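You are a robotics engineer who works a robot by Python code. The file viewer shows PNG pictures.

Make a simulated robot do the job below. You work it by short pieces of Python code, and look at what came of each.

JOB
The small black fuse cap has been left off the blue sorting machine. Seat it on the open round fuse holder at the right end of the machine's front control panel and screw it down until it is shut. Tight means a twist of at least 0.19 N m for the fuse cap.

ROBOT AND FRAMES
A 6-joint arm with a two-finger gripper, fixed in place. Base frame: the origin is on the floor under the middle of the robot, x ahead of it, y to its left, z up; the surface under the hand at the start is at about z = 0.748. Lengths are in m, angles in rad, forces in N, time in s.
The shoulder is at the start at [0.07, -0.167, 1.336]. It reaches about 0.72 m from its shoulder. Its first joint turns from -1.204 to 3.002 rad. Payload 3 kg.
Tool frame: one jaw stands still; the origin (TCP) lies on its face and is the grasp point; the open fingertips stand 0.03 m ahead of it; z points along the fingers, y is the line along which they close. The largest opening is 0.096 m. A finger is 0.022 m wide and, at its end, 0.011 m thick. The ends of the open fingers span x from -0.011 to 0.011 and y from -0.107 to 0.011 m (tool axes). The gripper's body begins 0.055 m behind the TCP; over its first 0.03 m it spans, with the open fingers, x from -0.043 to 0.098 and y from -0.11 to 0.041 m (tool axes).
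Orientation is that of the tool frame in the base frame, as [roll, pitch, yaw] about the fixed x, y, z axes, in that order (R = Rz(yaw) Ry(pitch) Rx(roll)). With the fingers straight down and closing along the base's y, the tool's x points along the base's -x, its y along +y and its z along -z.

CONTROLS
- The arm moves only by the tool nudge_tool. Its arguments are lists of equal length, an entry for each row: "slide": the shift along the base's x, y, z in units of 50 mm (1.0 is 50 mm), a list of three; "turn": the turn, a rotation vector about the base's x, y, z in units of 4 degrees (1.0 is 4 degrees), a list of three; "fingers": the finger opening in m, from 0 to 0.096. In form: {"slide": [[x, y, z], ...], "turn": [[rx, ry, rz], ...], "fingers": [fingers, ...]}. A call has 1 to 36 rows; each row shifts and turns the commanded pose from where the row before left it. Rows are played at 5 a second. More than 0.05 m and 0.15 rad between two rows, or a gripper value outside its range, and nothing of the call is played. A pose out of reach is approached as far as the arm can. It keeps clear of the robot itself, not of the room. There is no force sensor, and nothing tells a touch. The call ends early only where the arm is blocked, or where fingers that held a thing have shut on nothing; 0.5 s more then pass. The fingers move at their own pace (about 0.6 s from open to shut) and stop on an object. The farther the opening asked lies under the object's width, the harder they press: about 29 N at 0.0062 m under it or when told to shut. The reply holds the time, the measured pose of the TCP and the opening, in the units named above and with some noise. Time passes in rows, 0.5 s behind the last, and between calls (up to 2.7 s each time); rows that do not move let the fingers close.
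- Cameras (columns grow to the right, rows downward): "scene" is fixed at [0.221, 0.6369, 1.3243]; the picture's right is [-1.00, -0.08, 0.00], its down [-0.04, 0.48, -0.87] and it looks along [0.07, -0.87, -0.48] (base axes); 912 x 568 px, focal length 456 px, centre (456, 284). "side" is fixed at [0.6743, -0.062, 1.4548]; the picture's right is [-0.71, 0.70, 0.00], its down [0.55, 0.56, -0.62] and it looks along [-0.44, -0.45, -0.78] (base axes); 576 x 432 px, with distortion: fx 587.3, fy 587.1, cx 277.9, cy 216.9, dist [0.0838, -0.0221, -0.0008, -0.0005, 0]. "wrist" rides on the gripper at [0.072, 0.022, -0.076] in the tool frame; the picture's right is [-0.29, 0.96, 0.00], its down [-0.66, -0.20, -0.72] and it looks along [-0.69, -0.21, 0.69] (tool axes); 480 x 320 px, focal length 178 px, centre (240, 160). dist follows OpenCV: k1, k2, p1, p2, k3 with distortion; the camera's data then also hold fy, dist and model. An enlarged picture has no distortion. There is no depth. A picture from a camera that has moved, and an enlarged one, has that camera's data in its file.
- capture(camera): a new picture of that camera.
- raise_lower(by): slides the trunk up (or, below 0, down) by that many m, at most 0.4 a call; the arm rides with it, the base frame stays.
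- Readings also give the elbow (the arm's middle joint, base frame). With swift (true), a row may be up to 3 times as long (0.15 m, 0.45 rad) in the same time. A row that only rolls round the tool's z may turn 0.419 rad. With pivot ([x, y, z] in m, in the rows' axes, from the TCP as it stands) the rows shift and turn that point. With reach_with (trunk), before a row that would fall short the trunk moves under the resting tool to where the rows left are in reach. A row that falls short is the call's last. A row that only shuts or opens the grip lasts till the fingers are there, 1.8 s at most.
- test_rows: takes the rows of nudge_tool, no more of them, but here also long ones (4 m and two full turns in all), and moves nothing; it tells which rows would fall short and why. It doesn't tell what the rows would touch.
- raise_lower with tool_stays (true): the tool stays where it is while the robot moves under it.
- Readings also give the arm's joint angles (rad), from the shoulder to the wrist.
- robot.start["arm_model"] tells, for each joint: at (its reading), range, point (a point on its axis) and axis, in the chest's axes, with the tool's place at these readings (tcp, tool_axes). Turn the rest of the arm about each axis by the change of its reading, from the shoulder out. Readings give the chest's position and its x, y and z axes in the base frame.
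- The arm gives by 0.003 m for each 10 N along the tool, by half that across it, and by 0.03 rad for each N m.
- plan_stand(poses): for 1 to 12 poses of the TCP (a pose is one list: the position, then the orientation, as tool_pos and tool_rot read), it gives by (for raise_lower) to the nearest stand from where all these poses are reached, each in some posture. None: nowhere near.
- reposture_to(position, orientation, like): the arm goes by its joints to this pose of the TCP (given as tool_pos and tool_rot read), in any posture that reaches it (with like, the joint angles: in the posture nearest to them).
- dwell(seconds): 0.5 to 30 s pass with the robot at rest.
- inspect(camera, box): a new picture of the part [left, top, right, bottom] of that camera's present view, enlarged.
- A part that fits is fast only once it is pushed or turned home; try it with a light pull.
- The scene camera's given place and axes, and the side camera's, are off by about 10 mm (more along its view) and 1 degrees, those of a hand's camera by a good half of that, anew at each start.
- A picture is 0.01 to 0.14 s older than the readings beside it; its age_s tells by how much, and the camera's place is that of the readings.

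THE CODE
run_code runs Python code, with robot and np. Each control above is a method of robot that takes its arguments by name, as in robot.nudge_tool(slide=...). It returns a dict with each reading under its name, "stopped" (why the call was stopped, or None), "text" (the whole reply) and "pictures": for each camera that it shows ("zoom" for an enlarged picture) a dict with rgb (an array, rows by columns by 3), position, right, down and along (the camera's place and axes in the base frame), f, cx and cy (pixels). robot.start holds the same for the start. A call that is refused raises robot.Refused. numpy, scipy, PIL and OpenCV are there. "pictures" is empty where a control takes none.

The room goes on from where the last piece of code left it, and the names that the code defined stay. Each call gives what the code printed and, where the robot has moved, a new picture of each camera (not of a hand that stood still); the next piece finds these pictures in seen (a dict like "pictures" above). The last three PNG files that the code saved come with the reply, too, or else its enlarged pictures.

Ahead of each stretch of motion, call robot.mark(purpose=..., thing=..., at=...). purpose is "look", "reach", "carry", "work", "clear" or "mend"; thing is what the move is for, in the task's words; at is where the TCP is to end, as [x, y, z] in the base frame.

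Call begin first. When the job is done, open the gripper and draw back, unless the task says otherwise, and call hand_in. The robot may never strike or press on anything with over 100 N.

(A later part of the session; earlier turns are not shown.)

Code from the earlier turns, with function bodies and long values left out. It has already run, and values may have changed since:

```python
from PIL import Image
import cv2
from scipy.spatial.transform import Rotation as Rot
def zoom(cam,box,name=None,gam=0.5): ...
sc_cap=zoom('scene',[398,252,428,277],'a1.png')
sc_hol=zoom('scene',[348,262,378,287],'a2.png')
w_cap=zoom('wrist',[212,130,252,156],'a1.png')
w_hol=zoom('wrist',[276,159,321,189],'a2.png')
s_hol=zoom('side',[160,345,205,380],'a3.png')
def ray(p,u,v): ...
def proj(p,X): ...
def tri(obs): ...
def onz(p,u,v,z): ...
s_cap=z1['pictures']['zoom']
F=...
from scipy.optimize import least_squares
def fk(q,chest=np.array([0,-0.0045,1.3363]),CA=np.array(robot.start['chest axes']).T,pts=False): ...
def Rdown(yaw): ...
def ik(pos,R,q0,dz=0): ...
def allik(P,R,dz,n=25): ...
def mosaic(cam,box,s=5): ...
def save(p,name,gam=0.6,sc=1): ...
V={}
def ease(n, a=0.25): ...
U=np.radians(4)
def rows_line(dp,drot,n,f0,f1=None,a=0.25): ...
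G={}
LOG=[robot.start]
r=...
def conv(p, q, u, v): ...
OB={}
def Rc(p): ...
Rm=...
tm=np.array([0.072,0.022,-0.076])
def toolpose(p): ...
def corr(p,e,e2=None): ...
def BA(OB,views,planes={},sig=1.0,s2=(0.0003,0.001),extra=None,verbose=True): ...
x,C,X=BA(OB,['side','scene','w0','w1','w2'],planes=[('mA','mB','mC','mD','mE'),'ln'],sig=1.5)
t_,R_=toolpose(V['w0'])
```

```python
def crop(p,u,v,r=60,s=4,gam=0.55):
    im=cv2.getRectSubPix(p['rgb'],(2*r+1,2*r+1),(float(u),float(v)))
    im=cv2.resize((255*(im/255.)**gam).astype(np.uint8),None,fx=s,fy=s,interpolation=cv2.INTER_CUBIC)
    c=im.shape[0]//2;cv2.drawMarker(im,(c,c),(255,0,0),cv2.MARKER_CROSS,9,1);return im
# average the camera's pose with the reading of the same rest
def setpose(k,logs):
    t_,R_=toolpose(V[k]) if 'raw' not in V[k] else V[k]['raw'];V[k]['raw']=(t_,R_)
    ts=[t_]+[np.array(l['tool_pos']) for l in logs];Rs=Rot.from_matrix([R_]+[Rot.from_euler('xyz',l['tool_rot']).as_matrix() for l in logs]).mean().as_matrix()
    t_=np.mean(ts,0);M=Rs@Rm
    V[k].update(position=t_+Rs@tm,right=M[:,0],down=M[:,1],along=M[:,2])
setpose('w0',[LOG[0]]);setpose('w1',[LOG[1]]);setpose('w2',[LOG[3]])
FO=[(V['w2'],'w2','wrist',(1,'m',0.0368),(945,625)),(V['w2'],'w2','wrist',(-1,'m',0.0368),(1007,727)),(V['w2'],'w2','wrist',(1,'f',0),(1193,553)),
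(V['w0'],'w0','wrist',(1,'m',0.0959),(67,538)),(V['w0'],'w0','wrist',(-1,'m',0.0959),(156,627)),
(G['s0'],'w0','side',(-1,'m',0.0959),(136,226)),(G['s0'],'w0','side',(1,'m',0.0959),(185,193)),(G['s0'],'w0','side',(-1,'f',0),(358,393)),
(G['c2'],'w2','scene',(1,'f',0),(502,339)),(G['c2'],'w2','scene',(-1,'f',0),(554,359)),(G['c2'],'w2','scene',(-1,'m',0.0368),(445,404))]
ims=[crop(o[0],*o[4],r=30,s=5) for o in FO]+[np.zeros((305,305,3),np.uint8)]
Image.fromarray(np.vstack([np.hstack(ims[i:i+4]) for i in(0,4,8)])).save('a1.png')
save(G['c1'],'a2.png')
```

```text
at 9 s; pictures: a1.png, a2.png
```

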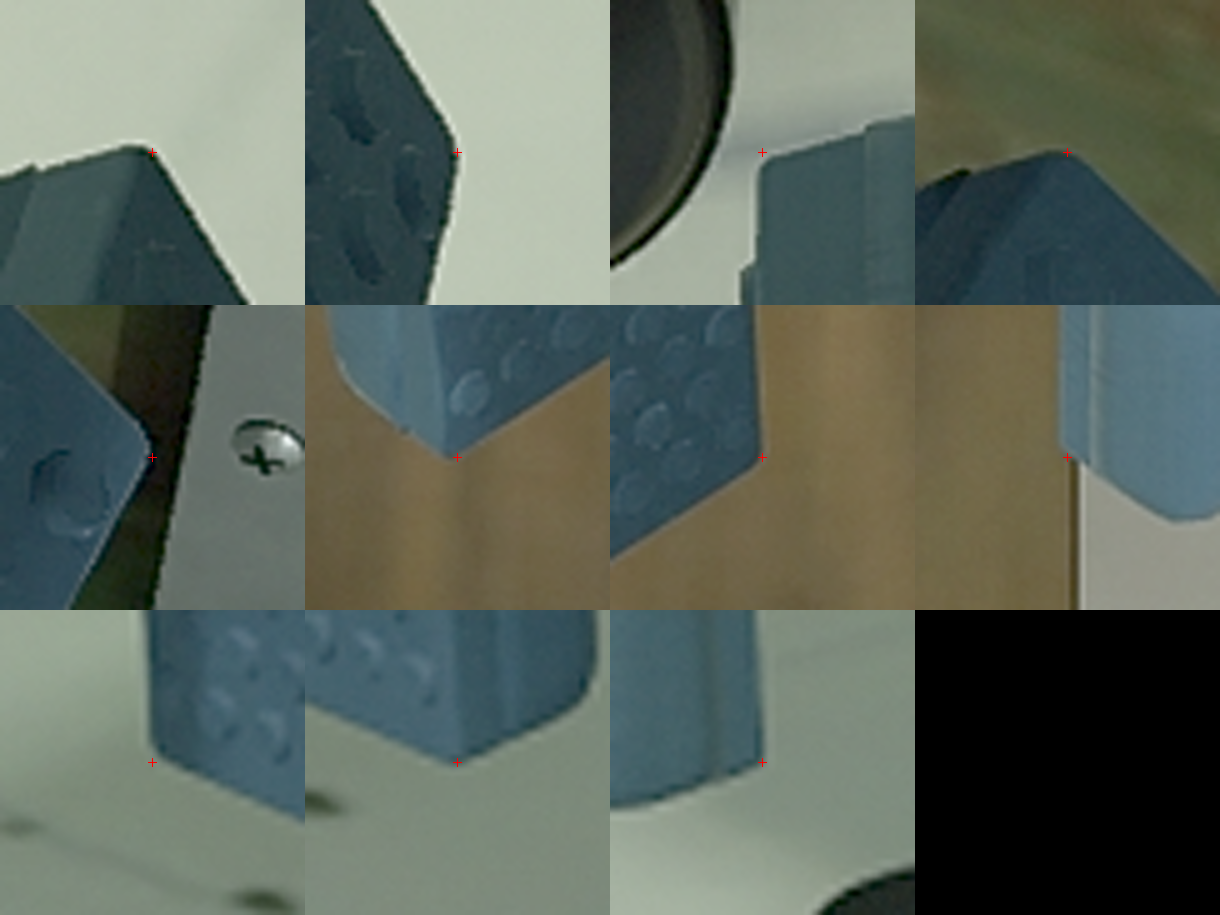

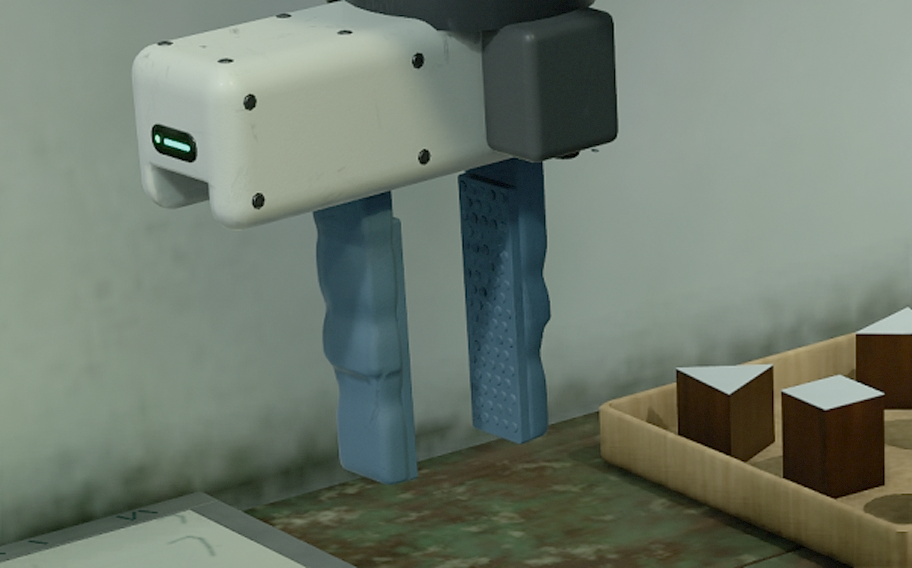

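```python
FO+=[(G['c1'],'w1','scene',(1,'f',0),(472,427)),(G['c1'],'w1','scene',(-1,'f',0),(521,444)),(G['c1'],'w1','scene',(-1,'m',0.0368),(417,477))]
def BA2(OB,views,planes,sig=1.0,s2=(0.0006,0.0015),verbose=True):
    names=list(OB);wv=[v for v in views if v[0]=='w']
    X0=np.array([tri([(V[v],*uv) for v,uv in OB[n].items() if v in views])[0] for n in names])
    ob={v:([i for i,n in enumerate(names) if v in OB[n]],np.array([OB[n][v] for n in names if v in OB[n]])) for v in views}
    pl=[[i for i,n in enumerate(names) if n.startswith(pre)] for pre in planes]
    nc=18+6*len(wv)+3
    TP0={v:toolpose(V[v]) for v in wv}
    def cams(x):
        C={'side':corr(V['side'],x[6:12]),'scene':corr(V['scene'],x[12:18])};T={}
        for j,v in enumerate(wv):
            e=x[18+6*j:24+6*j];t_=TP0[v][0]+e[:3];R_=Rot.from_rotvec(e[3:]).as_matrix()@TP0[v][1];T[v]=(t_,R_)
            M=R_@Rm;q=dict(V[v]);q.update(position=t_+R_@tm,right=M[:,0],down=M[:,1],along=M[:,2])
            C[v]=corr(q,x[:6])
        return C,T
    def fres(x,C,T):
        hw,d,zt=np.array([0.011,0.0003,0.03])+x[nc-3:nc];r=[]
        for p,v,cam,(sx,fm,w),uv in FO:
            if v not in T: continue
            pt=np.array([sx*hw,d if fm=='f' else -w-d,zt])
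            c=C[v] if cam=='wrist' else corr(p,x[6:12] if cam=='side' else x[12:18])
            r.append(proj(c,T[v][0]+T[v][1]@pt)-0.5-uv)
        return np.array(r)
    def f(x):
        C,T=cams(x);X=x[nc:].reshape(-1,3)
        r=[((proj(C[v],X[ob[v][0]])-0.5-ob[v][1])/sig).ravel() for v in views]
        r+=[x[:3]/0.004,x[3:6]/0.007,x[6:9]/0.008,x[9:12]/0.012,x[12:15]/0.008,x[15:18]/0.012,x[nc-3:nc]/0.0004]
        for j in range(len(wv)): r+=[x[18+6*j:21+6*j]/s2[0],x[21+6*j:24+6*j]/s2[1]]
        for ii in pl: r.append((X[ii,2]-X[ii,2].mean())/0.0001)
        r.append(fres(x,C,T).ravel()/1.5)
        return np.concatenate(r)
    s=least_squares(f,np.r_[np.zeros(nc),X0.ravel()],x_scale=0.001,loss='soft_l1',f_scale=2)
    x=s.x;C,T=cams(x);X=dict(zip(names,x[nc:].reshape(-1,3)))
    sd=np.sqrt(np.diag(np.linalg.inv(s.jac.T@s.jac)))
    if verbose:
        print(x[:nc-3].reshape(-1,6),x[nc-3:nc]);print('sd',sd[:6],sd[nc:nc+6])
        for v in views: print(v,len(ob[v][0]),round(np.sqrt(((proj(C[v],x[nc:].reshape(-1,3)[ob[v][0]])-0.5-ob[v][1])**2).mean()),2),end='; ')
        print('\nfinger',fres(x,C,T).round(1).tolist())
        for v in T: print(v,T[v][0],Rot.from_matrix(T[v][1]).as_euler('xyz'))
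    return x,C,X,T
PL=[('mA','mB','mC','mD','mE'),'ln']
x,C,X,T=BA2(OB,['side','scene','w0','w1','w2'],PL)
for k in('cap','hol','mA','ln_back'): print(k,X[k])
print('cap in tool',T['w2'][1].T@(X['cap']-T['w2'][0]))
def circ(c,r,z,n=72):
    a=np.linspace(0,2*np.pi,n,endpoint=False);return np.c_[c[0]+r*np.cos(a),c[1]+r*np.sin(a),np.full(n,z)]
def overlay(p,curves,size=420,gam=0.45,pad=1.25):
    pts=[proj(p,c)-0.5 for c in curves];al=np.vstack(pts);c=(al.min(0)+al.max(0))/2;r=(al.max(0)-al.min(0)).max()/2*pad
    s=size/(2*r);M=np.array([[s,0,size/2-s*c[0]],[0,s,size/2-s*c[1]]])
    im=cv2.warpAffine((255*(p['rgb']/255.)**gam).astype(np.uint8),M,(size,size),flags=cv2.INTER_CUBIC)
    cols=[(255,0,0),(0,255,0),(0,200,255),(255,255,0),(255,0,255),(255,128,0)]
    for i,q in enumerate(pts):
        for u in q*s+M[:,2]: cv2.circle(im,(int(round(u[0])),int(round(u[1]))),1,cols[i%6],-1)
    return im
def fix(p,cam): return corr(p,x[6:12] if cam=='side' else x[12:18])
def like(p,v):
    q=dict(p);q.update({k:C[v][k] for k in('position','right','down','along')});return q
zm=X['mA'][2];zp=X['ln_back'][2]
cc=[circ(X['cap'],0.0093,X['cap'][2]),circ(X['cap'],0.0093,zm)]
hc=[circ(X['hol'],0.006,X['hol'][2]),circ(X['hol'],0.008,zp),circ(X['hol'],0.008,zp+0.004)]
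Image.fromarray(np.vstack([np.hstack([overlay(p,cc) for p in(fix(s_cap,'side'),fix(sc_cap,'scene'),like(w_cap,'w0'),C['w2'])]),np.hstack([overlay(p,hc) for p in(fix(s_hol,'side'),fix(sc_hol,'scene'),like(w_hol,'w0'),C['w2'])])])).save('a1.png')
```

```text
[[-0.0011  0.0021 -0.0023  0.002  -0.0026 -0.    ]
 [-0.0025 -0.0016 -0.0129  0.0046 -0.001  -0.0025]
 [-0.0038 -0.0003 -0.0064  0.007  -0.0067  0.0078]
 [ 0.0008  0.0003 -0.0002 -0.001  -0.      0.0015]
 [-0.0008 -0.0004  0.0002 -0.0001  0.0007 -0.0015]
 [-0.0001  0.     -0.      0.0001 -0.0005  0.0007]] [-0.0004  0.0005  0.0001]
sd [0.0003 0.0004 0.0005 0.0019 0.0019 0.0017] [0.0005 0.0004 0.0007 0.0006 0.0006 0.0007]
side 13 0.41; scene 16 0.77; w0 16 0.66; w1 10 0.77; w2 9 0.37; 
finger [[-1.2, -1.7], [0.9, 0.3], [-0.4, 2.2], [-0.7, 0.0], [-0.3, -1.7], [-1.2, 0.7], [0.8, 0.9], [0.5, -2.0], [-0.0, -1.7], [-0.1, 0.7], [0.6, 0.1], [0.6, -0.1], [-0.2, -0.1], [0.2, 0.6]]
w0 [ 0.3012 -0.4212  0.9511] [ 3.1397  0.0005 -3.1401]
w1 [ 0.4284 -0.4884  0.9514] [-3.1395  0.003  -0.7036]
w2 [ 0.4276 -0.4878  0.8281] [-3.1389  0.0028 -0.694 ]
cap [ 0.4385 -0.4807  0.774 ]
hol [ 0.5443 -0.3636  0.8041]
mA [ 0.4406 -0.5567  0.7603]
ln_back [ 0.5893 -0.3721  0.7883]
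cap in tool [ 0.004  -0.0123  0.0541]
at 9 s; pictures: a1.png
```

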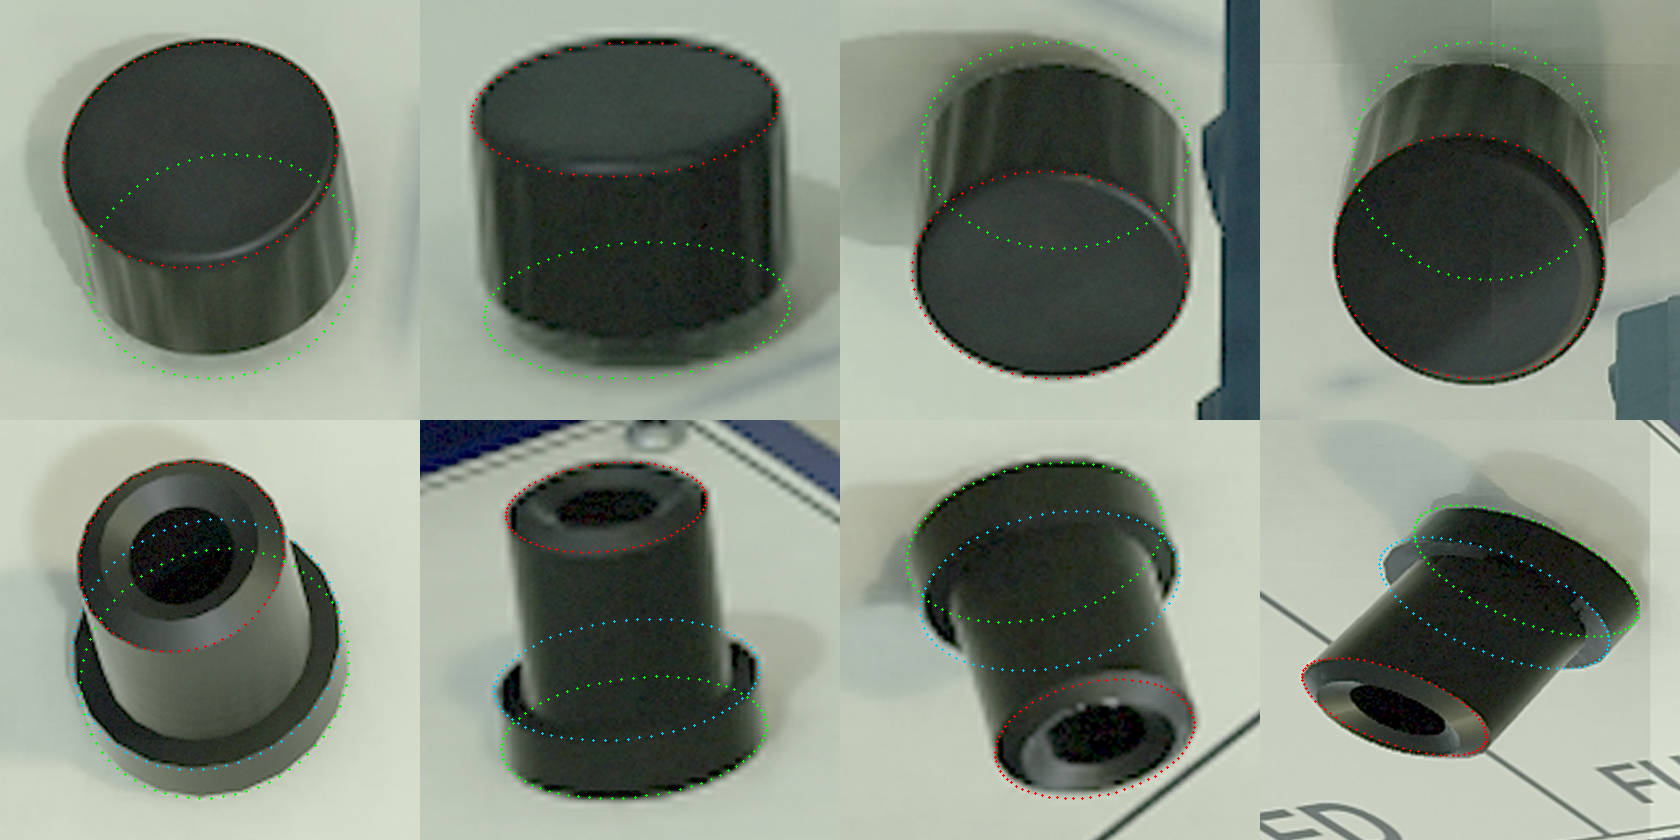

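```python
yaw0=-0.695
ty=Rdown(yaw0)[:,1];tx=Rdown(yaw0)[:,0]
Pn=T['w2'][0]
Pg=np.r_[X['cap'][:2],0.793]+ty*0.0095
Ph=np.r_[X['hol'][:2],0.843]+ty*0.0095
def wp_rows(wps,f=0.036):
    return dict(slide=[list(map(float,(b[0]-a[0])/0.05)) for a,b in zip(wps,wps[1:])],turn=[[0,0,float((b[1]-a[1])/U)] for a,b in zip(wps,wps[1:])],fingers=[f]*(len(wps)-1))
wps=[(Pn,yaw0),(Pg,yaw0),(Pg+[0,0,0.03],yaw0),((Pg+Ph)/2+[0,0,0.022],yaw0),(Ph,yaw0),(Ph-[0,0,0.013],yaw0)]
for i in range(1,22):
    y=yaw0-np.radians(15)*i
    wps.append((np.r_[X['hol'][:2],0.83-0.0002*i]+Rdown(y)[:,1]*0.0095,y))
print(robot.test_rows(**wp_rows(wps))['text'])
q=np.array(LOG[3]['joint angles'])
for i,(P,y) in enumerate(wps):
    q,e=ik(P,Rdown(y),q,-0.245);print(i,round(np.degrees(y)),P,q,round(e,4))
```

```text
every row is in reach
0 -40 [ 0.4276 -0.4878  0.8281] [ 0.617   0.7665  0.      1.2024  0.642  -1.9051 -2.7142] 0.0
1 -40 [ 0.4324 -0.488   0.793 ] [ 0.6186  0.7116  0.      1.0911  0.5783 -1.8024 -2.7614] 0.0
2 -40 [ 0.4324 -0.488   0.823 ] [ 0.6463  0.7406  0.      1.1522  0.6025 -1.8867 -2.7393] 0.0
3 -40 [ 0.4853 -0.4295  0.84  ] [ 0.8451  0.5182  0.      1.0445  0.3596 -1.936  -2.7163] 0.0
4 -40 [ 0.5382 -0.3709  0.843 ] [ 1.0547  0.319   0.      0.7561  0.1606 -1.8294 -2.6848] 0.0
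5 -40 [ 0.5382 -0.3709  0.83  ] [ 1.0415  0.3163  0.      0.7311  0.1616 -1.7916 -2.6862] 0.0
6 -55 [ 0.5366 -0.3691  0.8298] [ 1.0221  0.3159  0.      0.7666  0.1674 -1.8077 -2.4171] 0.0
7 -70 [ 0.5354 -0.3669  0.8296] [ 1.007   0.3141  0.      0.7947  0.1711 -1.8204 -2.1482] 0.0
8 -85 [ 0.5349 -0.3645  0.8294] [ 0.9964  0.3108  0.      0.8145  0.1726 -1.8293 -1.88  ] 0.0
9 -100 [ 0.535  -0.362   0.8292] [ 0.9908  0.3064  0.      0.8256  0.172  -1.8342 -1.6129] 0.0
10 -115 [ 0.5357 -0.3596  0.829 ] [ 0.9901  0.3011  0.      0.8276  0.1693 -1.8349 -1.3471] 0.0
11 -130 [ 0.537  -0.3575  0.8288] [ 0.9944  0.2955  0.      0.8204  0.1649 -1.8314 -1.0828] 0.0
12 -145 [ 0.5389 -0.3559  0.8286] [ 1.0034  0.2899  0.      0.8044  0.1593 -1.8238 -0.8203] 0.0
13 -160 [ 0.5411 -0.3547  0.8284] [ 1.0168  0.2848  0.      0.7799  0.1527 -1.8122 -0.5594] 0.0
14 -175 [ 0.5435 -0.3542  0.8282] [ 1.0341  0.2804  0.      0.7478  0.1456 -1.7968 -0.3002] 0.0
15 -190 [ 0.546  -0.3543  0.828 ] [ 1.0548  0.2771  0.      0.7089  0.1383 -1.7782 -0.0425] 0.0
16 -205 [ 0.5483 -0.355   0.8278] [ 1.0783  0.275   0.      0.6644  0.131  -1.7569  0.2139] 0.0
17 -220 [ 0.5504 -0.3563  0.8276] [ 1.1036  0.2742  0.      0.616   0.1238 -1.7334  0.4691] 0.0
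18 -235 [ 0.5521 -0.3581  0.8274] [ 1.1297  0.2747  0.      0.5657  0.1171 -1.7089  0.7235] 0.0
19 -250 [ 0.5532 -0.3603  0.8272] [ 1.155   0.2763  0.      0.5165  0.1111 -1.6848  0.9775] 0.0
20 -265 [ 0.5538 -0.3628  0.827 ] [ 1.177   0.279   0.      0.4731  0.1062 -1.6634  1.2316] 0.0
21 -280 [ 0.5537 -0.3652  0.8268] [ 1.1922  0.2827  0.      0.4427  0.1035 -1.6482  1.4866] 0.0
22 -295 [ 0.553  -0.3676  0.8266] [ 1.1962  0.2872  0.      0.4335  0.104  -1.6433  1.7433] 0.0
23 -310 [ 0.5516 -0.3697  0.8264] [ 1.1871  0.2923  0.      0.4489  0.1083 -1.6503  2.0023] 0.0
24 -325 [ 0.5498 -0.3714  0.8262] [ 1.1677  0.2977  0.      0.4838  0.1157 -1.6668  2.2637] 0.0
25 -340 [ 0.5476 -0.3725  0.826 ] [ 1.1424  0.3029  0.      0.5296  0.125  -1.6884  2.5271] 0.0
26 -355 [ 0.5452 -0.3731  0.8258] [ 1.1147  0.3076  0.      0.5799  0.135  -1.712   2.7925] 0.0
at 9 s; pictures: scene, wrist, side
```

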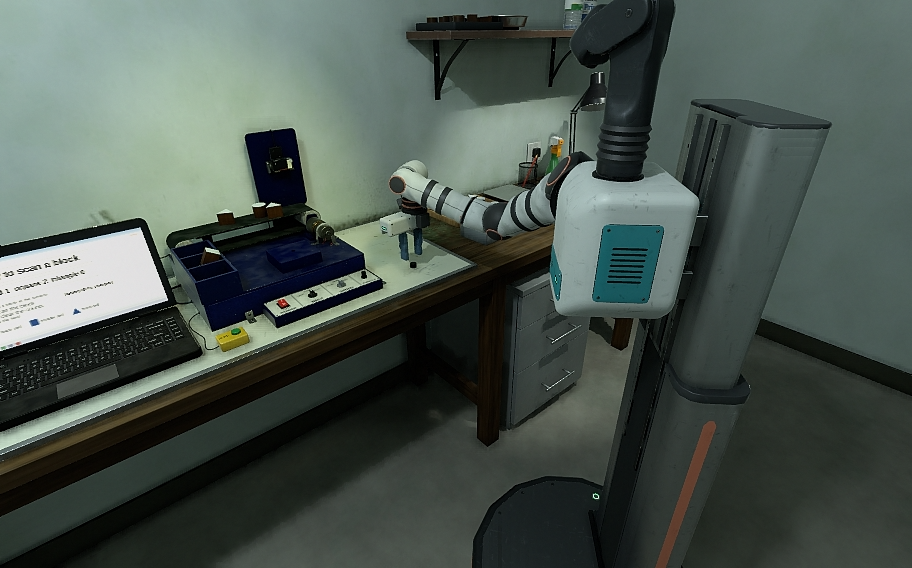

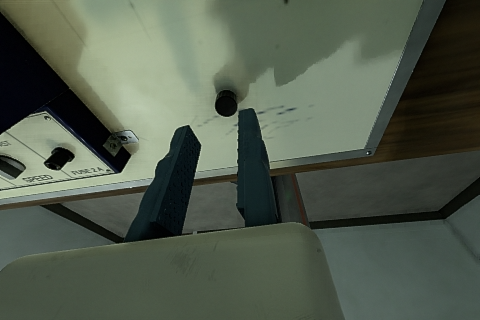

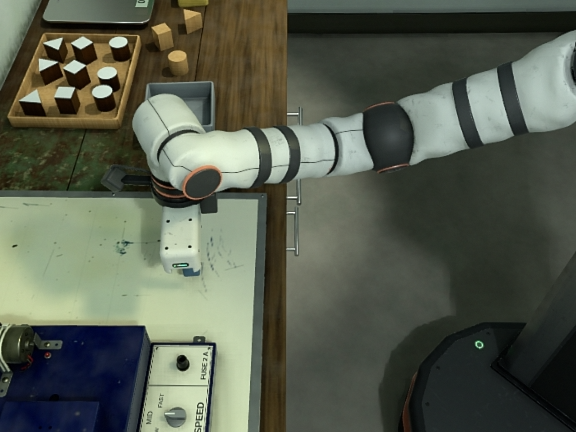

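```python
robot.mark(purpose='reach',thing='fuse cap',at=[float(v) for v in Pg])
tgt=Pg+ty*0.0025+[0,0,0.0015]
r=robot.nudge_tool(**rows_line(tgt-Pn,[0,0,0],6,0.036,0.029,a=0.35));LOG.append(r);print(r['text'])
```

```text
time: 11.5
tool_pos: [0.4295, -0.4891, 0.7949]
tool_rot: [3.14, 0.003, -0.696]
gripper_width: 0.0294
joint angles: [0.6, 0.726, 0.0, 1.127, 0.599, -1.822, -2.745]
elbow: [0.2031, -0.3406, 0.9448]
joints allow a turn about the tool's z of: [5.76, -0.175]
trunk travel left (down, up): [-0.668, 0.272]
chest position: [0.0002, -0.003, 1.0899]
chest axes: [[1.0, 0.0, -0.0006], [0.0, 1.0, 0.0026], [0.0006, -0.0026, 1.0]]
at 11 s; pictures: scene, wrist, side
```

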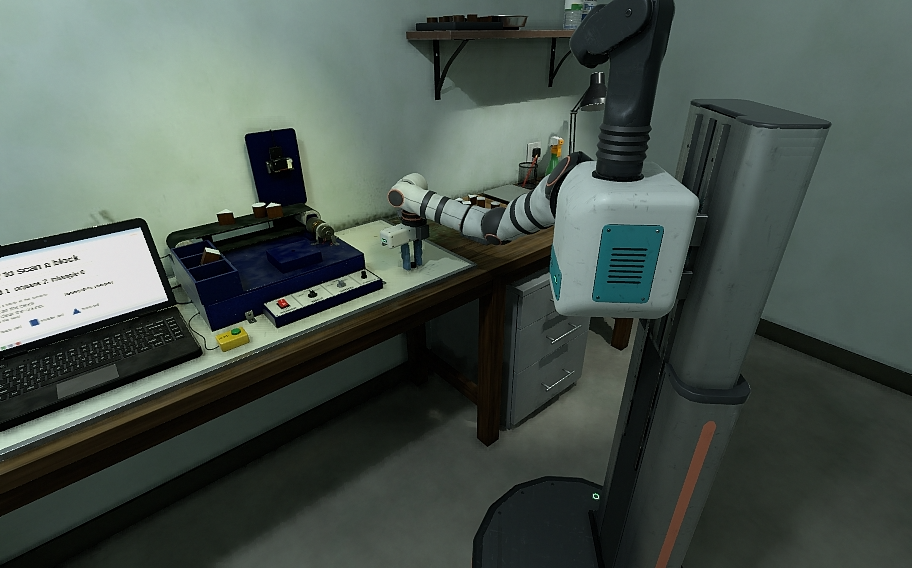

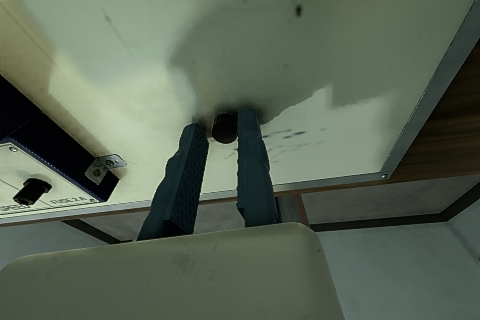

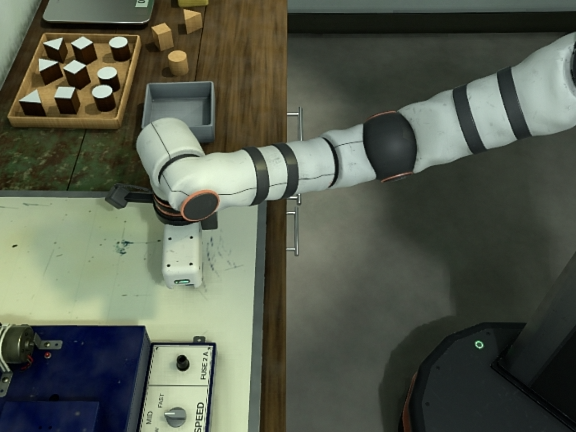

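```python
V['w3']=mosaic('wrist',[0,60,420,210],5);save(V['w3'],'a1.png');setpose('w3',[LOG[-1]])
G['c3']=zoom('scene',[380,238,446,280],'a2.png',0.6)
print(V['w3']['raw'][0],V['w3']['cx'],V['w3']['cy'])
```

```text
wrist 15 pos sd [0. 0. 0.] [0. 0. 0.]
a2.png 13.52 times; it has an f, cx and cy of its own (568, 912, 3) 6171.7 1037.5 622.1
[ 0.43   -0.4911  0.7957] 1200.0000000000005 500.0000000000001
at 11 s; pictures: a2.png
```

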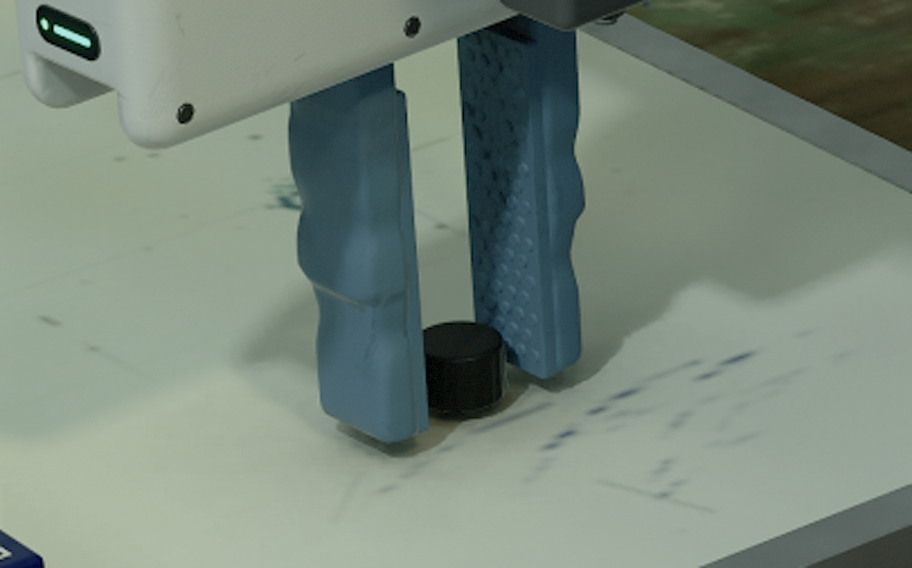

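```python
def ortho(p,c,half,res):
    n=int(round(half/res));g=np.arange(-n,n+1)*res;xx,yy=np.meshgrid(c[0]+g,c[1]+g)
    uv=(proj(p,np.stack([xx,yy,np.full_like(xx,c[2])],-1))-0.5).astype(np.float32)
    if 'g' not in p: p['g']=np.log(p['rgb'].astype(np.float32).mean(2)+8)
    H,W=p['g'].shape
    ok=(uv[...,0].min()>2)&(uv[...,1].min()>2)&(uv[...,0].max()<W-3)&(uv[...,1].max()<H-3)
    return cv2.remap(p['g'],uv[...,0],uv[...,1],cv2.INTER_LINEAR),ok
c3=corr(V['w3'],x[:6])
ks=['cap','hol','scr_back','scr_front','ln_front','cs','ic','mA','mE']
pr={k:proj(c3,X[k])-0.5 for k in ks}
for k in ks: print(k,pr[k].round(1))
ims=[crop(V['w3'],*pr[k].round(),r=40,s=4,gam=0.5) for k in ks if k not in('mA',)]
Image.fromarray(np.vstack([np.hstack(ims[:4]),np.hstack(ims[4:])])).save('b1.png')
cc=[circ(X['cap'],0.0094,0.774),circ(X['cap'],0.0095,0.763)]
Image.fromarray(np.hstack([overlay(c3,cc,600),overlay(fix(G['c3'],'scene'),cc,600)])).save('b2.png')
```

```text
cap [1121.7  372.1]
hol [121.1 708.8]
scr_back [ 71.3 453.9]
scr_front [461.  704.2]
ln_front [263.8 736.4]
cs [1920.8  585.3]
ic [1893.3  561.9]
mA [1485.3 -229.6]
mE [1493.9  370.3]
at 11 s; pictures: b1.png, b2.png
```

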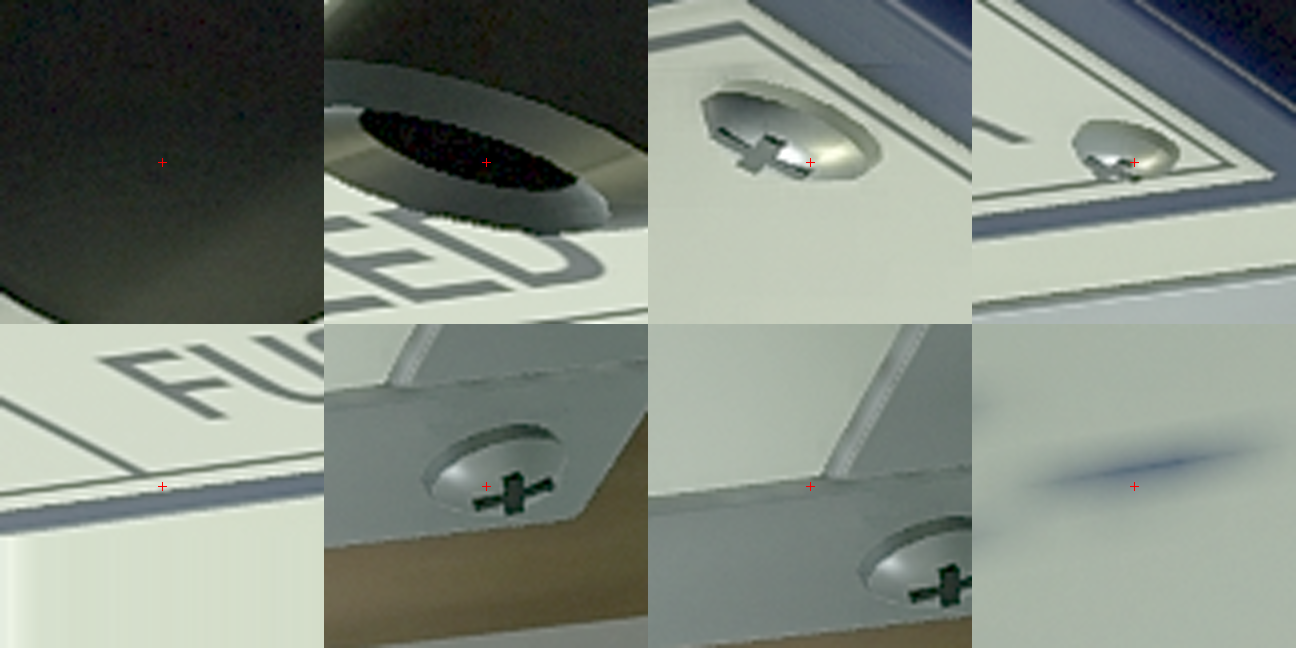

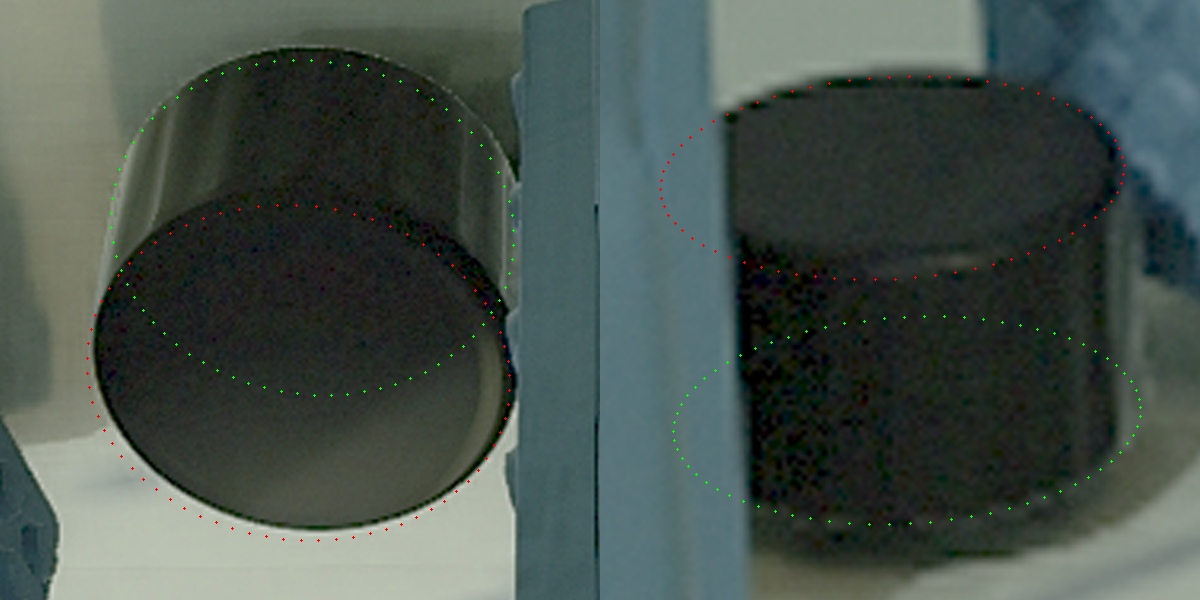

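```python
for k,d in dict(scr_back=(-5,-7.5),scr_front=(-2,-3),ln_front=(-4.7,-3.2),cs=(2,-4),ic=(2.8,-2.2),mE=(4.5,-4.7),cap=(1.5,-4)).items(): OB[k]['w3']=tuple(pr[k].round()+d)
FO+=[(G['c3'],'w3','scene',(-1,'f',0),(546,379)),(G['c3'],'w3','scene',(-1,'m',0.0294),(428,430))]
x,C,X,T=BA2(OB,['side','scene','w0','w1','w2','w3'],PL)
for k in('cap','hol','mA','ln_back'): print(k,X[k])
print('cap in tool',T['w3'][1].T@(X['cap']-T['w3'][0]))
```

```text
[[-0.001   0.0022 -0.0025  0.0021 -0.0026  0.0002]
 [-0.003  -0.0014 -0.0132  0.0049 -0.0005 -0.0018]
 [-0.0049 -0.0003 -0.0068  0.0071 -0.0057  0.0082]
 [ 0.0008  0.0001 -0.0001 -0.0013 -0.      0.0007]
 [-0.0007 -0.0006  0.0002 -0.0003  0.0006 -0.002 ]
 [-0.     -0.0002 -0.0001  0.     -0.0008  0.0002]
 [-0.0001  0.0007 -0.      0.0001  0.0005  0.0015]] [-0.0003  0.0006  0.0001]
sd [0.0003 0.0004 0.0005 0.0018 0.0018 0.0017] [0.0004 0.0004 0.0006 0.0005 0.0006 0.0006]
side 13 0.43; scene 16 0.78; w0 16 0.61; w1 10 0.77; w2 9 0.54; w3 7 0.43; 
finger [[-1.7, -1.7], [0.4, 0.1], [-0.2, 1.9], [-0.6, -0.0], [-0.3, -1.8], [-1.4, 0.7], [0.6, 0.8], [0.6, -1.9], [-0.0, -1.3], [-0.1, 1.1], [0.2, 0.7], [0.7, 0.1], [-0.1, 0.0], [-0.1, 0.9], [-0.4, -0.5], [2.4, -1.4]]
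w0 [ 0.3012 -0.4214  0.9512] [ 3.1399  0.0005 -3.1408]
w1 [ 0.4284 -0.4886  0.9515] [-3.1395  0.0028 -0.7041]
w2 [ 0.4276 -0.4881  0.828 ] [-3.1388  0.0025 -0.6945]
w3 [ 0.4297 -0.4893  0.7953] [ 3.1403  0.0041 -0.6948]
cap [ 0.4385 -0.481   0.7741]
hol [ 0.5445 -0.3639  0.8042]
mA [ 0.4406 -0.5571  0.7603]
ln_back [ 0.5896 -0.3724  0.7883]
cap in tool [ 0.0016 -0.0121  0.0211]
at 11 s; pictures: none, as the robot has not moved
```

```python
d=0.0016*tx-0.0025*ty+np.array([0,0,-0.002])
r=robot.nudge_tool(slide=[list(d*0.5/0.05),list(d*0.5/0.05),[0,0,0],[0,0,0]],turn=[[0,0,0]]*4,fingers=[0.029,0.024,0.018,0.0]);LOG.append(r);print(r['text'])
```

```text
time: 13.1
tool_pos: [0.4332, -0.4878, 0.794]
tool_rot: [-3.141, -0.001, -0.697]
gripper_width: 0.0179
joint angles: [0.614, 0.717, 0.0, 1.108, 0.586, -1.81, -2.752]
elbow: [0.208, -0.3406, 0.9446]
joints allow a turn about the tool's z of: [5.76, -0.175]
trunk travel left (down, up): [-0.668, 0.272]
chest position: [0.0004, -0.0032, 1.0899]
chest axes: [[1.0, 0.0, -0.0007], [0.0, 1.0, 0.0027], [0.0007, -0.0027, 1.0]]
at 13 s; pictures: scene, wrist, side
```

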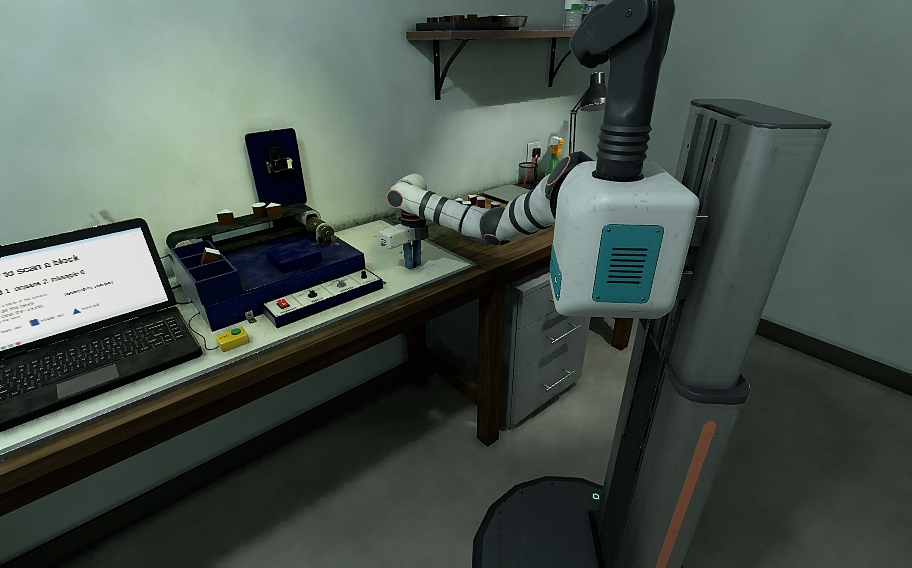

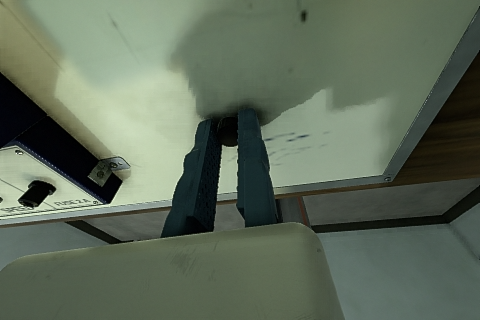

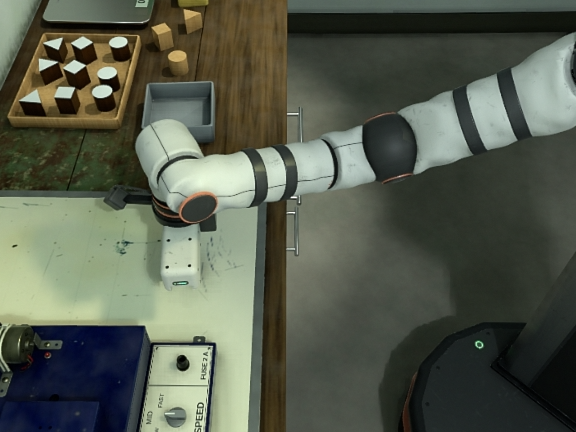

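```python
V['w4']=mosaic('wrist',[0,60,420,210],5);setpose('w4',[LOG[-1]])
G['c4']=zoom('scene',[380,238,446,280],'a2.png',0.6)
def track(a,b,uv,r=22,s=25):
    ga=cv2.cvtColor(a['rgb'],cv2.COLOR_RGB2GRAY).astype(np.float32);gb=cv2.cvtColor(b['rgb'],cv2.COLOR_RGB2GRAY).astype(np.float32)
    t=cv2.getRectSubPix(ga,(2*r+1,2*r+1),tuple(map(float,uv)));c=np.array(uv)+[b['cx']-a['cx'],b['cy']-a['cy']]
    w=cv2.getRectSubPix(gb,(2*(r+s)+1,)*2,tuple(map(float,c)))
    m=cv2.matchTemplate(w,t,cv2.TM_CCOEFF_NORMED);return peak(m,s,c)
def peak(m,s,c):
    j,i=np.unravel_index(m.argmax(),m.shape)
    if min(i,j)==0 or max(i,j)==2*s: return None,0
    dx=(m[j,i-1]-m[j,i+1])/(2*(m[j,i-1]-2*m[j,i]+m[j,i+1]));dy=(m[j-1,i]-m[j+1,i])/(2*(m[j-1,i]-2*m[j,i]+m[j+1,i]))
    return np.array(c)+[i+dx-s,j+dy-s],m[j,i]
for k in('scr_back','scr_front','cs','ic','mE'):
    uv,sc=track(V['w3'],V['w4'],OB[k]['w3']);print(k,uv,sc)
    if sc>0.8: OB[k]['w4']=tuple(uv)
x,C,X,T=BA2(OB,['side','scene','w0','w1','w2','w3','w4'],PL)
print('cap in tool',T['w4'][1].T@(X['cap']-T['w4'][0]))
cc=[circ(X['cap'],0.0094,X['cap'][2]),circ(X['cap'],0.0095,0.763)]
Image.fromarray(np.hstack([overlay(C['w3'],cc,500),overlay(C['w4'],cc,500),overlay(fix(G['c4'],'scene'),cc,500)])).save('b2.png')
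```

```text
wrist 15 pos sd [0. 0. 0.] [0. 0. 0.]
a2.png 13.52 times; it has an f, cx and cy of its own (568, 912, 3) 6171.7 1037.5 622.1
scr_back None 0
scr_front [476.7299 711.0416] 0.9773521
cs [1938.1927  595.9652] 0.9355429
ic [1911.0874  574.8097] 0.9860848
mE [1515.8869  381.4271] 0.9987182
[[-0.001   0.0021 -0.0025  0.0019 -0.0024  0.0001]
 [-0.0032 -0.0012 -0.0133  0.0052 -0.0003 -0.0017]
 [-0.0051 -0.0002 -0.007   0.0072 -0.0055  0.0081]
 [ 0.0008  0.0001 -0.0002 -0.0011  0.      0.0006]
 [-0.0007 -0.0005  0.0003 -0.0003  0.0006 -0.0023]
 [-0.0001 -0.0001 -0.0001  0.     -0.0006 -0.0002]
 [-0.0001  0.0008 -0.      0.      0.0006  0.001 ]
 [ 0.0001 -0.0002 -0.      0.0002 -0.0003  0.0013]] [-0.0003  0.0006  0.0001]
sd [0.0003 0.0004 0.0005 0.0018 0.0018 0.0016] [0.0003 0.0004 0.0006 0.0005 0.0006 0.0006]
side 13 0.44; scene 16 0.78; w0 16 0.61; w1 10 0.77; w2 9 0.57; w3 7 0.38; w4 4 0.28; 
finger [[-1.7, -1.6], [0.4, 0.1], [-0.2, 2.0], [-0.6, -0.0], [-0.3, -1.9], [-1.4, 0.7], [0.6, 0.9], [0.6, -2.0], [-0.0, -1.3], [-0.1, 1.1], [0.2, 0.7], [0.7, 0.1], [-0.1, 0.1], [-0.1, 0.9], [-0.4, -0.4], [2.5, -1.4]]
w0 [ 0.3012 -0.4213  0.9511] [ 3.1398  0.0005 -3.141 ]
w1 [ 0.4284 -0.4886  0.9515] [-3.1395  0.0029 -0.7045]
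w2 [ 0.4276 -0.488   0.8281] [-3.1389  0.0026 -0.6949]
w3 [ 0.4296 -0.4892  0.7953] [ 3.1401  0.0042 -0.6952]
w4 [ 0.4329 -0.4893  0.794 ] [-3.1403 -0.0015 -0.6956]
cap in tool [-0.0011 -0.01    0.0198]
at 13 s; pictures: a2.png, b2.png
```

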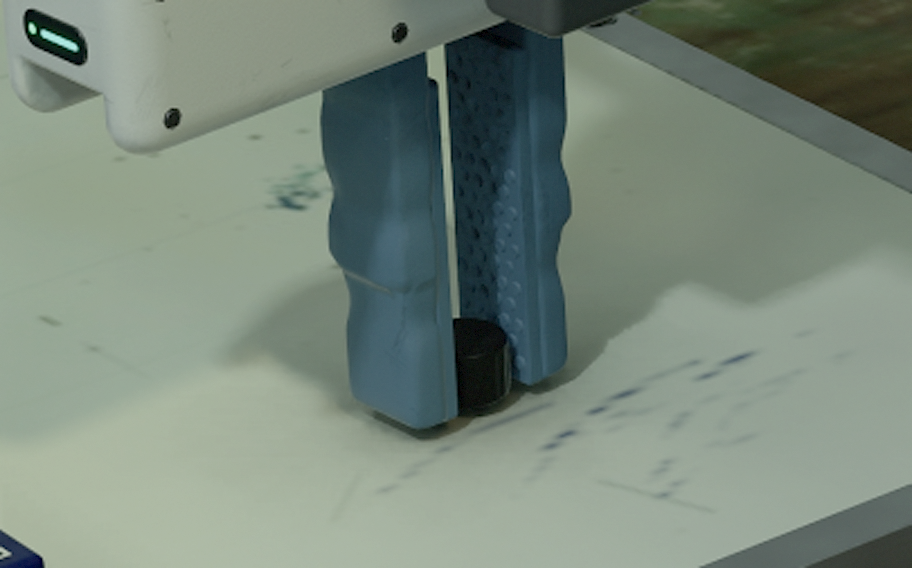

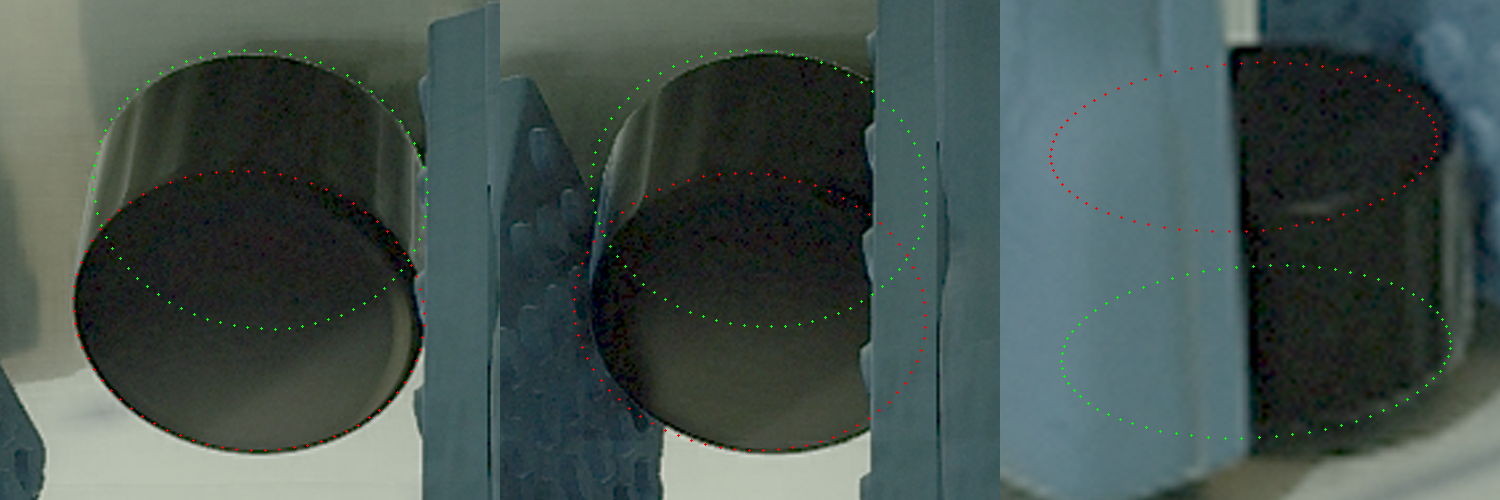

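```python
print('motor',tri([(C['side'],125,655),(C['scene'],441,147)]),'body corner',tri([(C['side'],574,589),(C['scene'],654,263)]))
capT=np.array([-0.0011,-0.009,0.0337])  # cap's underside centre, tool frame
Pc=T['w4'][0]
Ph=np.r_[X['hol'][:2],0.8105]-Rdown(yaw0)@capT
B=[Pc,Pc+[0,0,0.035],np.r_[Pc[:2]*0.45+Ph[:2]*0.55,Ph[2]+0.004],Ph]
s=np.r_[0,np.cumsum(ease(14,0.35))][:,None]
path=(1-s)**3*B[0]+3*s*(1-s)**2*B[1]+3*s*s*(1-s)*B[2]+s**3*B[3]
print(np.c_[path,np.linalg.norm(path[:,:2]-Ph[:2],axis=1)])
rw=wp_rows([(p,yaw0) for p in path],0.0)
t=robot.test_rows(**rw)['text'];print(t)
if 'every row' in t:
    robot.mark(purpose='carry',thing='fuse cap',at=[float(Ph[0]),float(Ph[1]),0.832])
    r=robot.nudge_tool(**rw);LOG.append(r);print(r['text'],Ph)
```

```text
motor (array([ 0.6627, -0.4707,  0.8601]), [0.0001, 0.0001]) body corner (array([ 0.5544, -0.4164,  0.8305]), [0.0002, 0.0002])
[[ 0.4329 -0.4893  0.794   0.1589]
 [ 0.4329 -0.4892  0.7951  0.1589]
 [ 0.4333 -0.4889  0.7986  0.1584]
 [ 0.4346 -0.4874  0.8041  0.1563]
 [ 0.4382 -0.4834  0.8112  0.1511]
 [ 0.4452 -0.4757  0.8195  0.1406]
 [ 0.4556 -0.4642  0.8273  0.1251]
 [ 0.4683 -0.4502  0.8337  0.1063]
 [ 0.4827 -0.4343  0.8387  0.0848]
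 [ 0.4983 -0.4171  0.8422  0.0616]
 [ 0.5131 -0.4007  0.8442  0.0394]
 [ 0.5248 -0.3878  0.8447  0.022 ]
 [ 0.5331 -0.3787  0.8446  0.0097]
 [ 0.538  -0.3733  0.8443  0.0024]
 [ 0.5396 -0.3715  0.8442  0.    ]]
every row is in reach
time: 16.2
tool_pos: [0.54, -0.3723, 0.8447]
tool_rot: [3.14, 0.0, -0.697]
gripper_width: 0.0179
joint angles: [1.058, 0.318, 0.0, 0.764, 0.159, -1.838, -2.683]
elbow: [0.3009, -0.25, 0.9927]
joints allow a turn about the tool's z of: [5.585, -0.175]
trunk travel left (down, up): [-0.668, 0.272]
chest position: [0.0019, -0.0018, 1.0892]
chest axes: [[1.0, 0.0, -0.0014], [0.0, 1.0, 0.002], [0.0014, -0.002, 1.0]] [ 0.5396 -0.3715  0.8442]
at 16 s; pictures: scene, wrist, side
```

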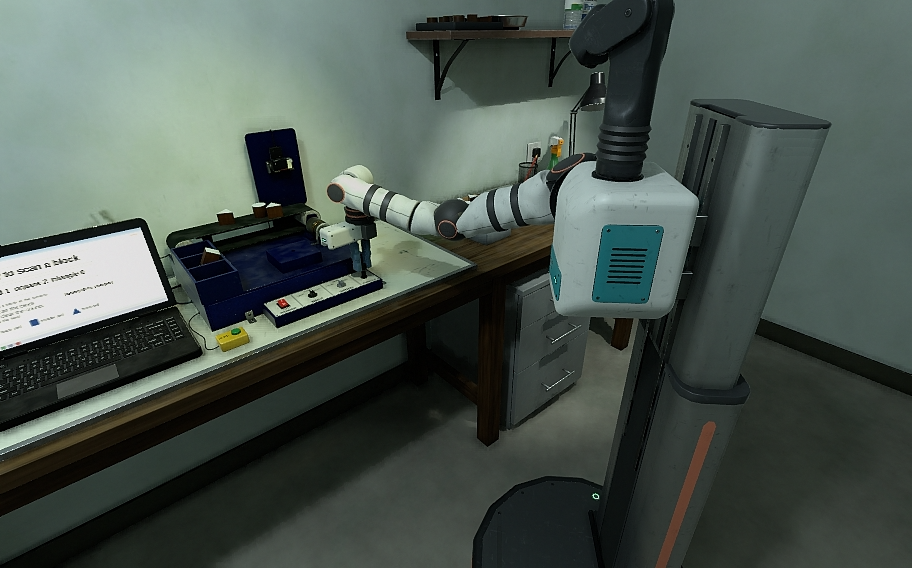

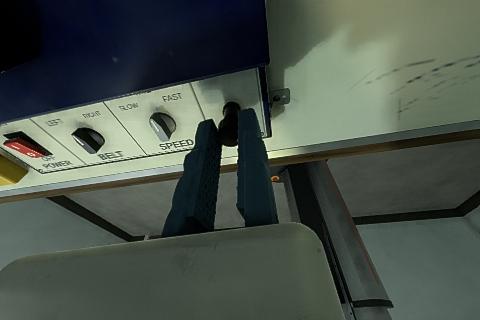

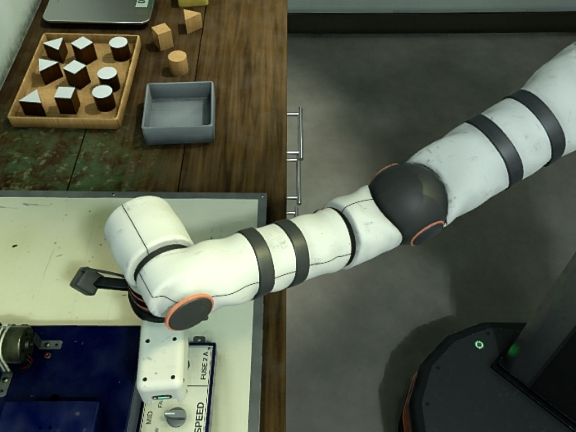

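```python
V['w5']=mosaic('wrist',[0,50,480,180],5);setpose('w5',[LOG[-1]]);save(V['w5']['rgb'][:,300:1700],'b1.png')
G['c5']=zoom('scene',[335,250,392,286],'b2.png',0.5)
c5=corr(V['w5'],x[:6]);t5,R5=toolpose(V['w5'])
def capcurves(t_,R_,cT=None):
    cT=capT if cT is None else cT
    return [t_+circ(cT,0.0094,cT[2]-0.0139)@R_.T,t_+circ(cT,0.0094,cT[2]-0.0029)@R_.T]
def holcurves(): 
    zp=X['ln_back'][2];return [circ(X['hol'],0.006,X['hol'][2]),circ(X['hol'],0.0078,zp),circ(X['hol'],0.0078,zp+0.004)]
cv=capcurves(t5,R5)+holcurves()
Image.fromarray(np.hstack([overlay(c5,cv,700),overlay(fix(G['c5'],'scene'),cv,700)])).save('b3.png')
print(t5,t5+R5@capT,X['hol'])
```

```text
wrist 18 pos sd [0. 0. 0.] [0. 0. 0.]
b2.png 15.78 times; it has an f, cx and cy of its own (568, 912, 3) 7200.3 1915.4 536.4
[ 0.5404 -0.3713  0.845 ] [ 0.5453 -0.3637  0.8113] [ 0.5445 -0.3639  0.8042]
at 16 s; pictures: b1.png, b2.png, b3.png
```

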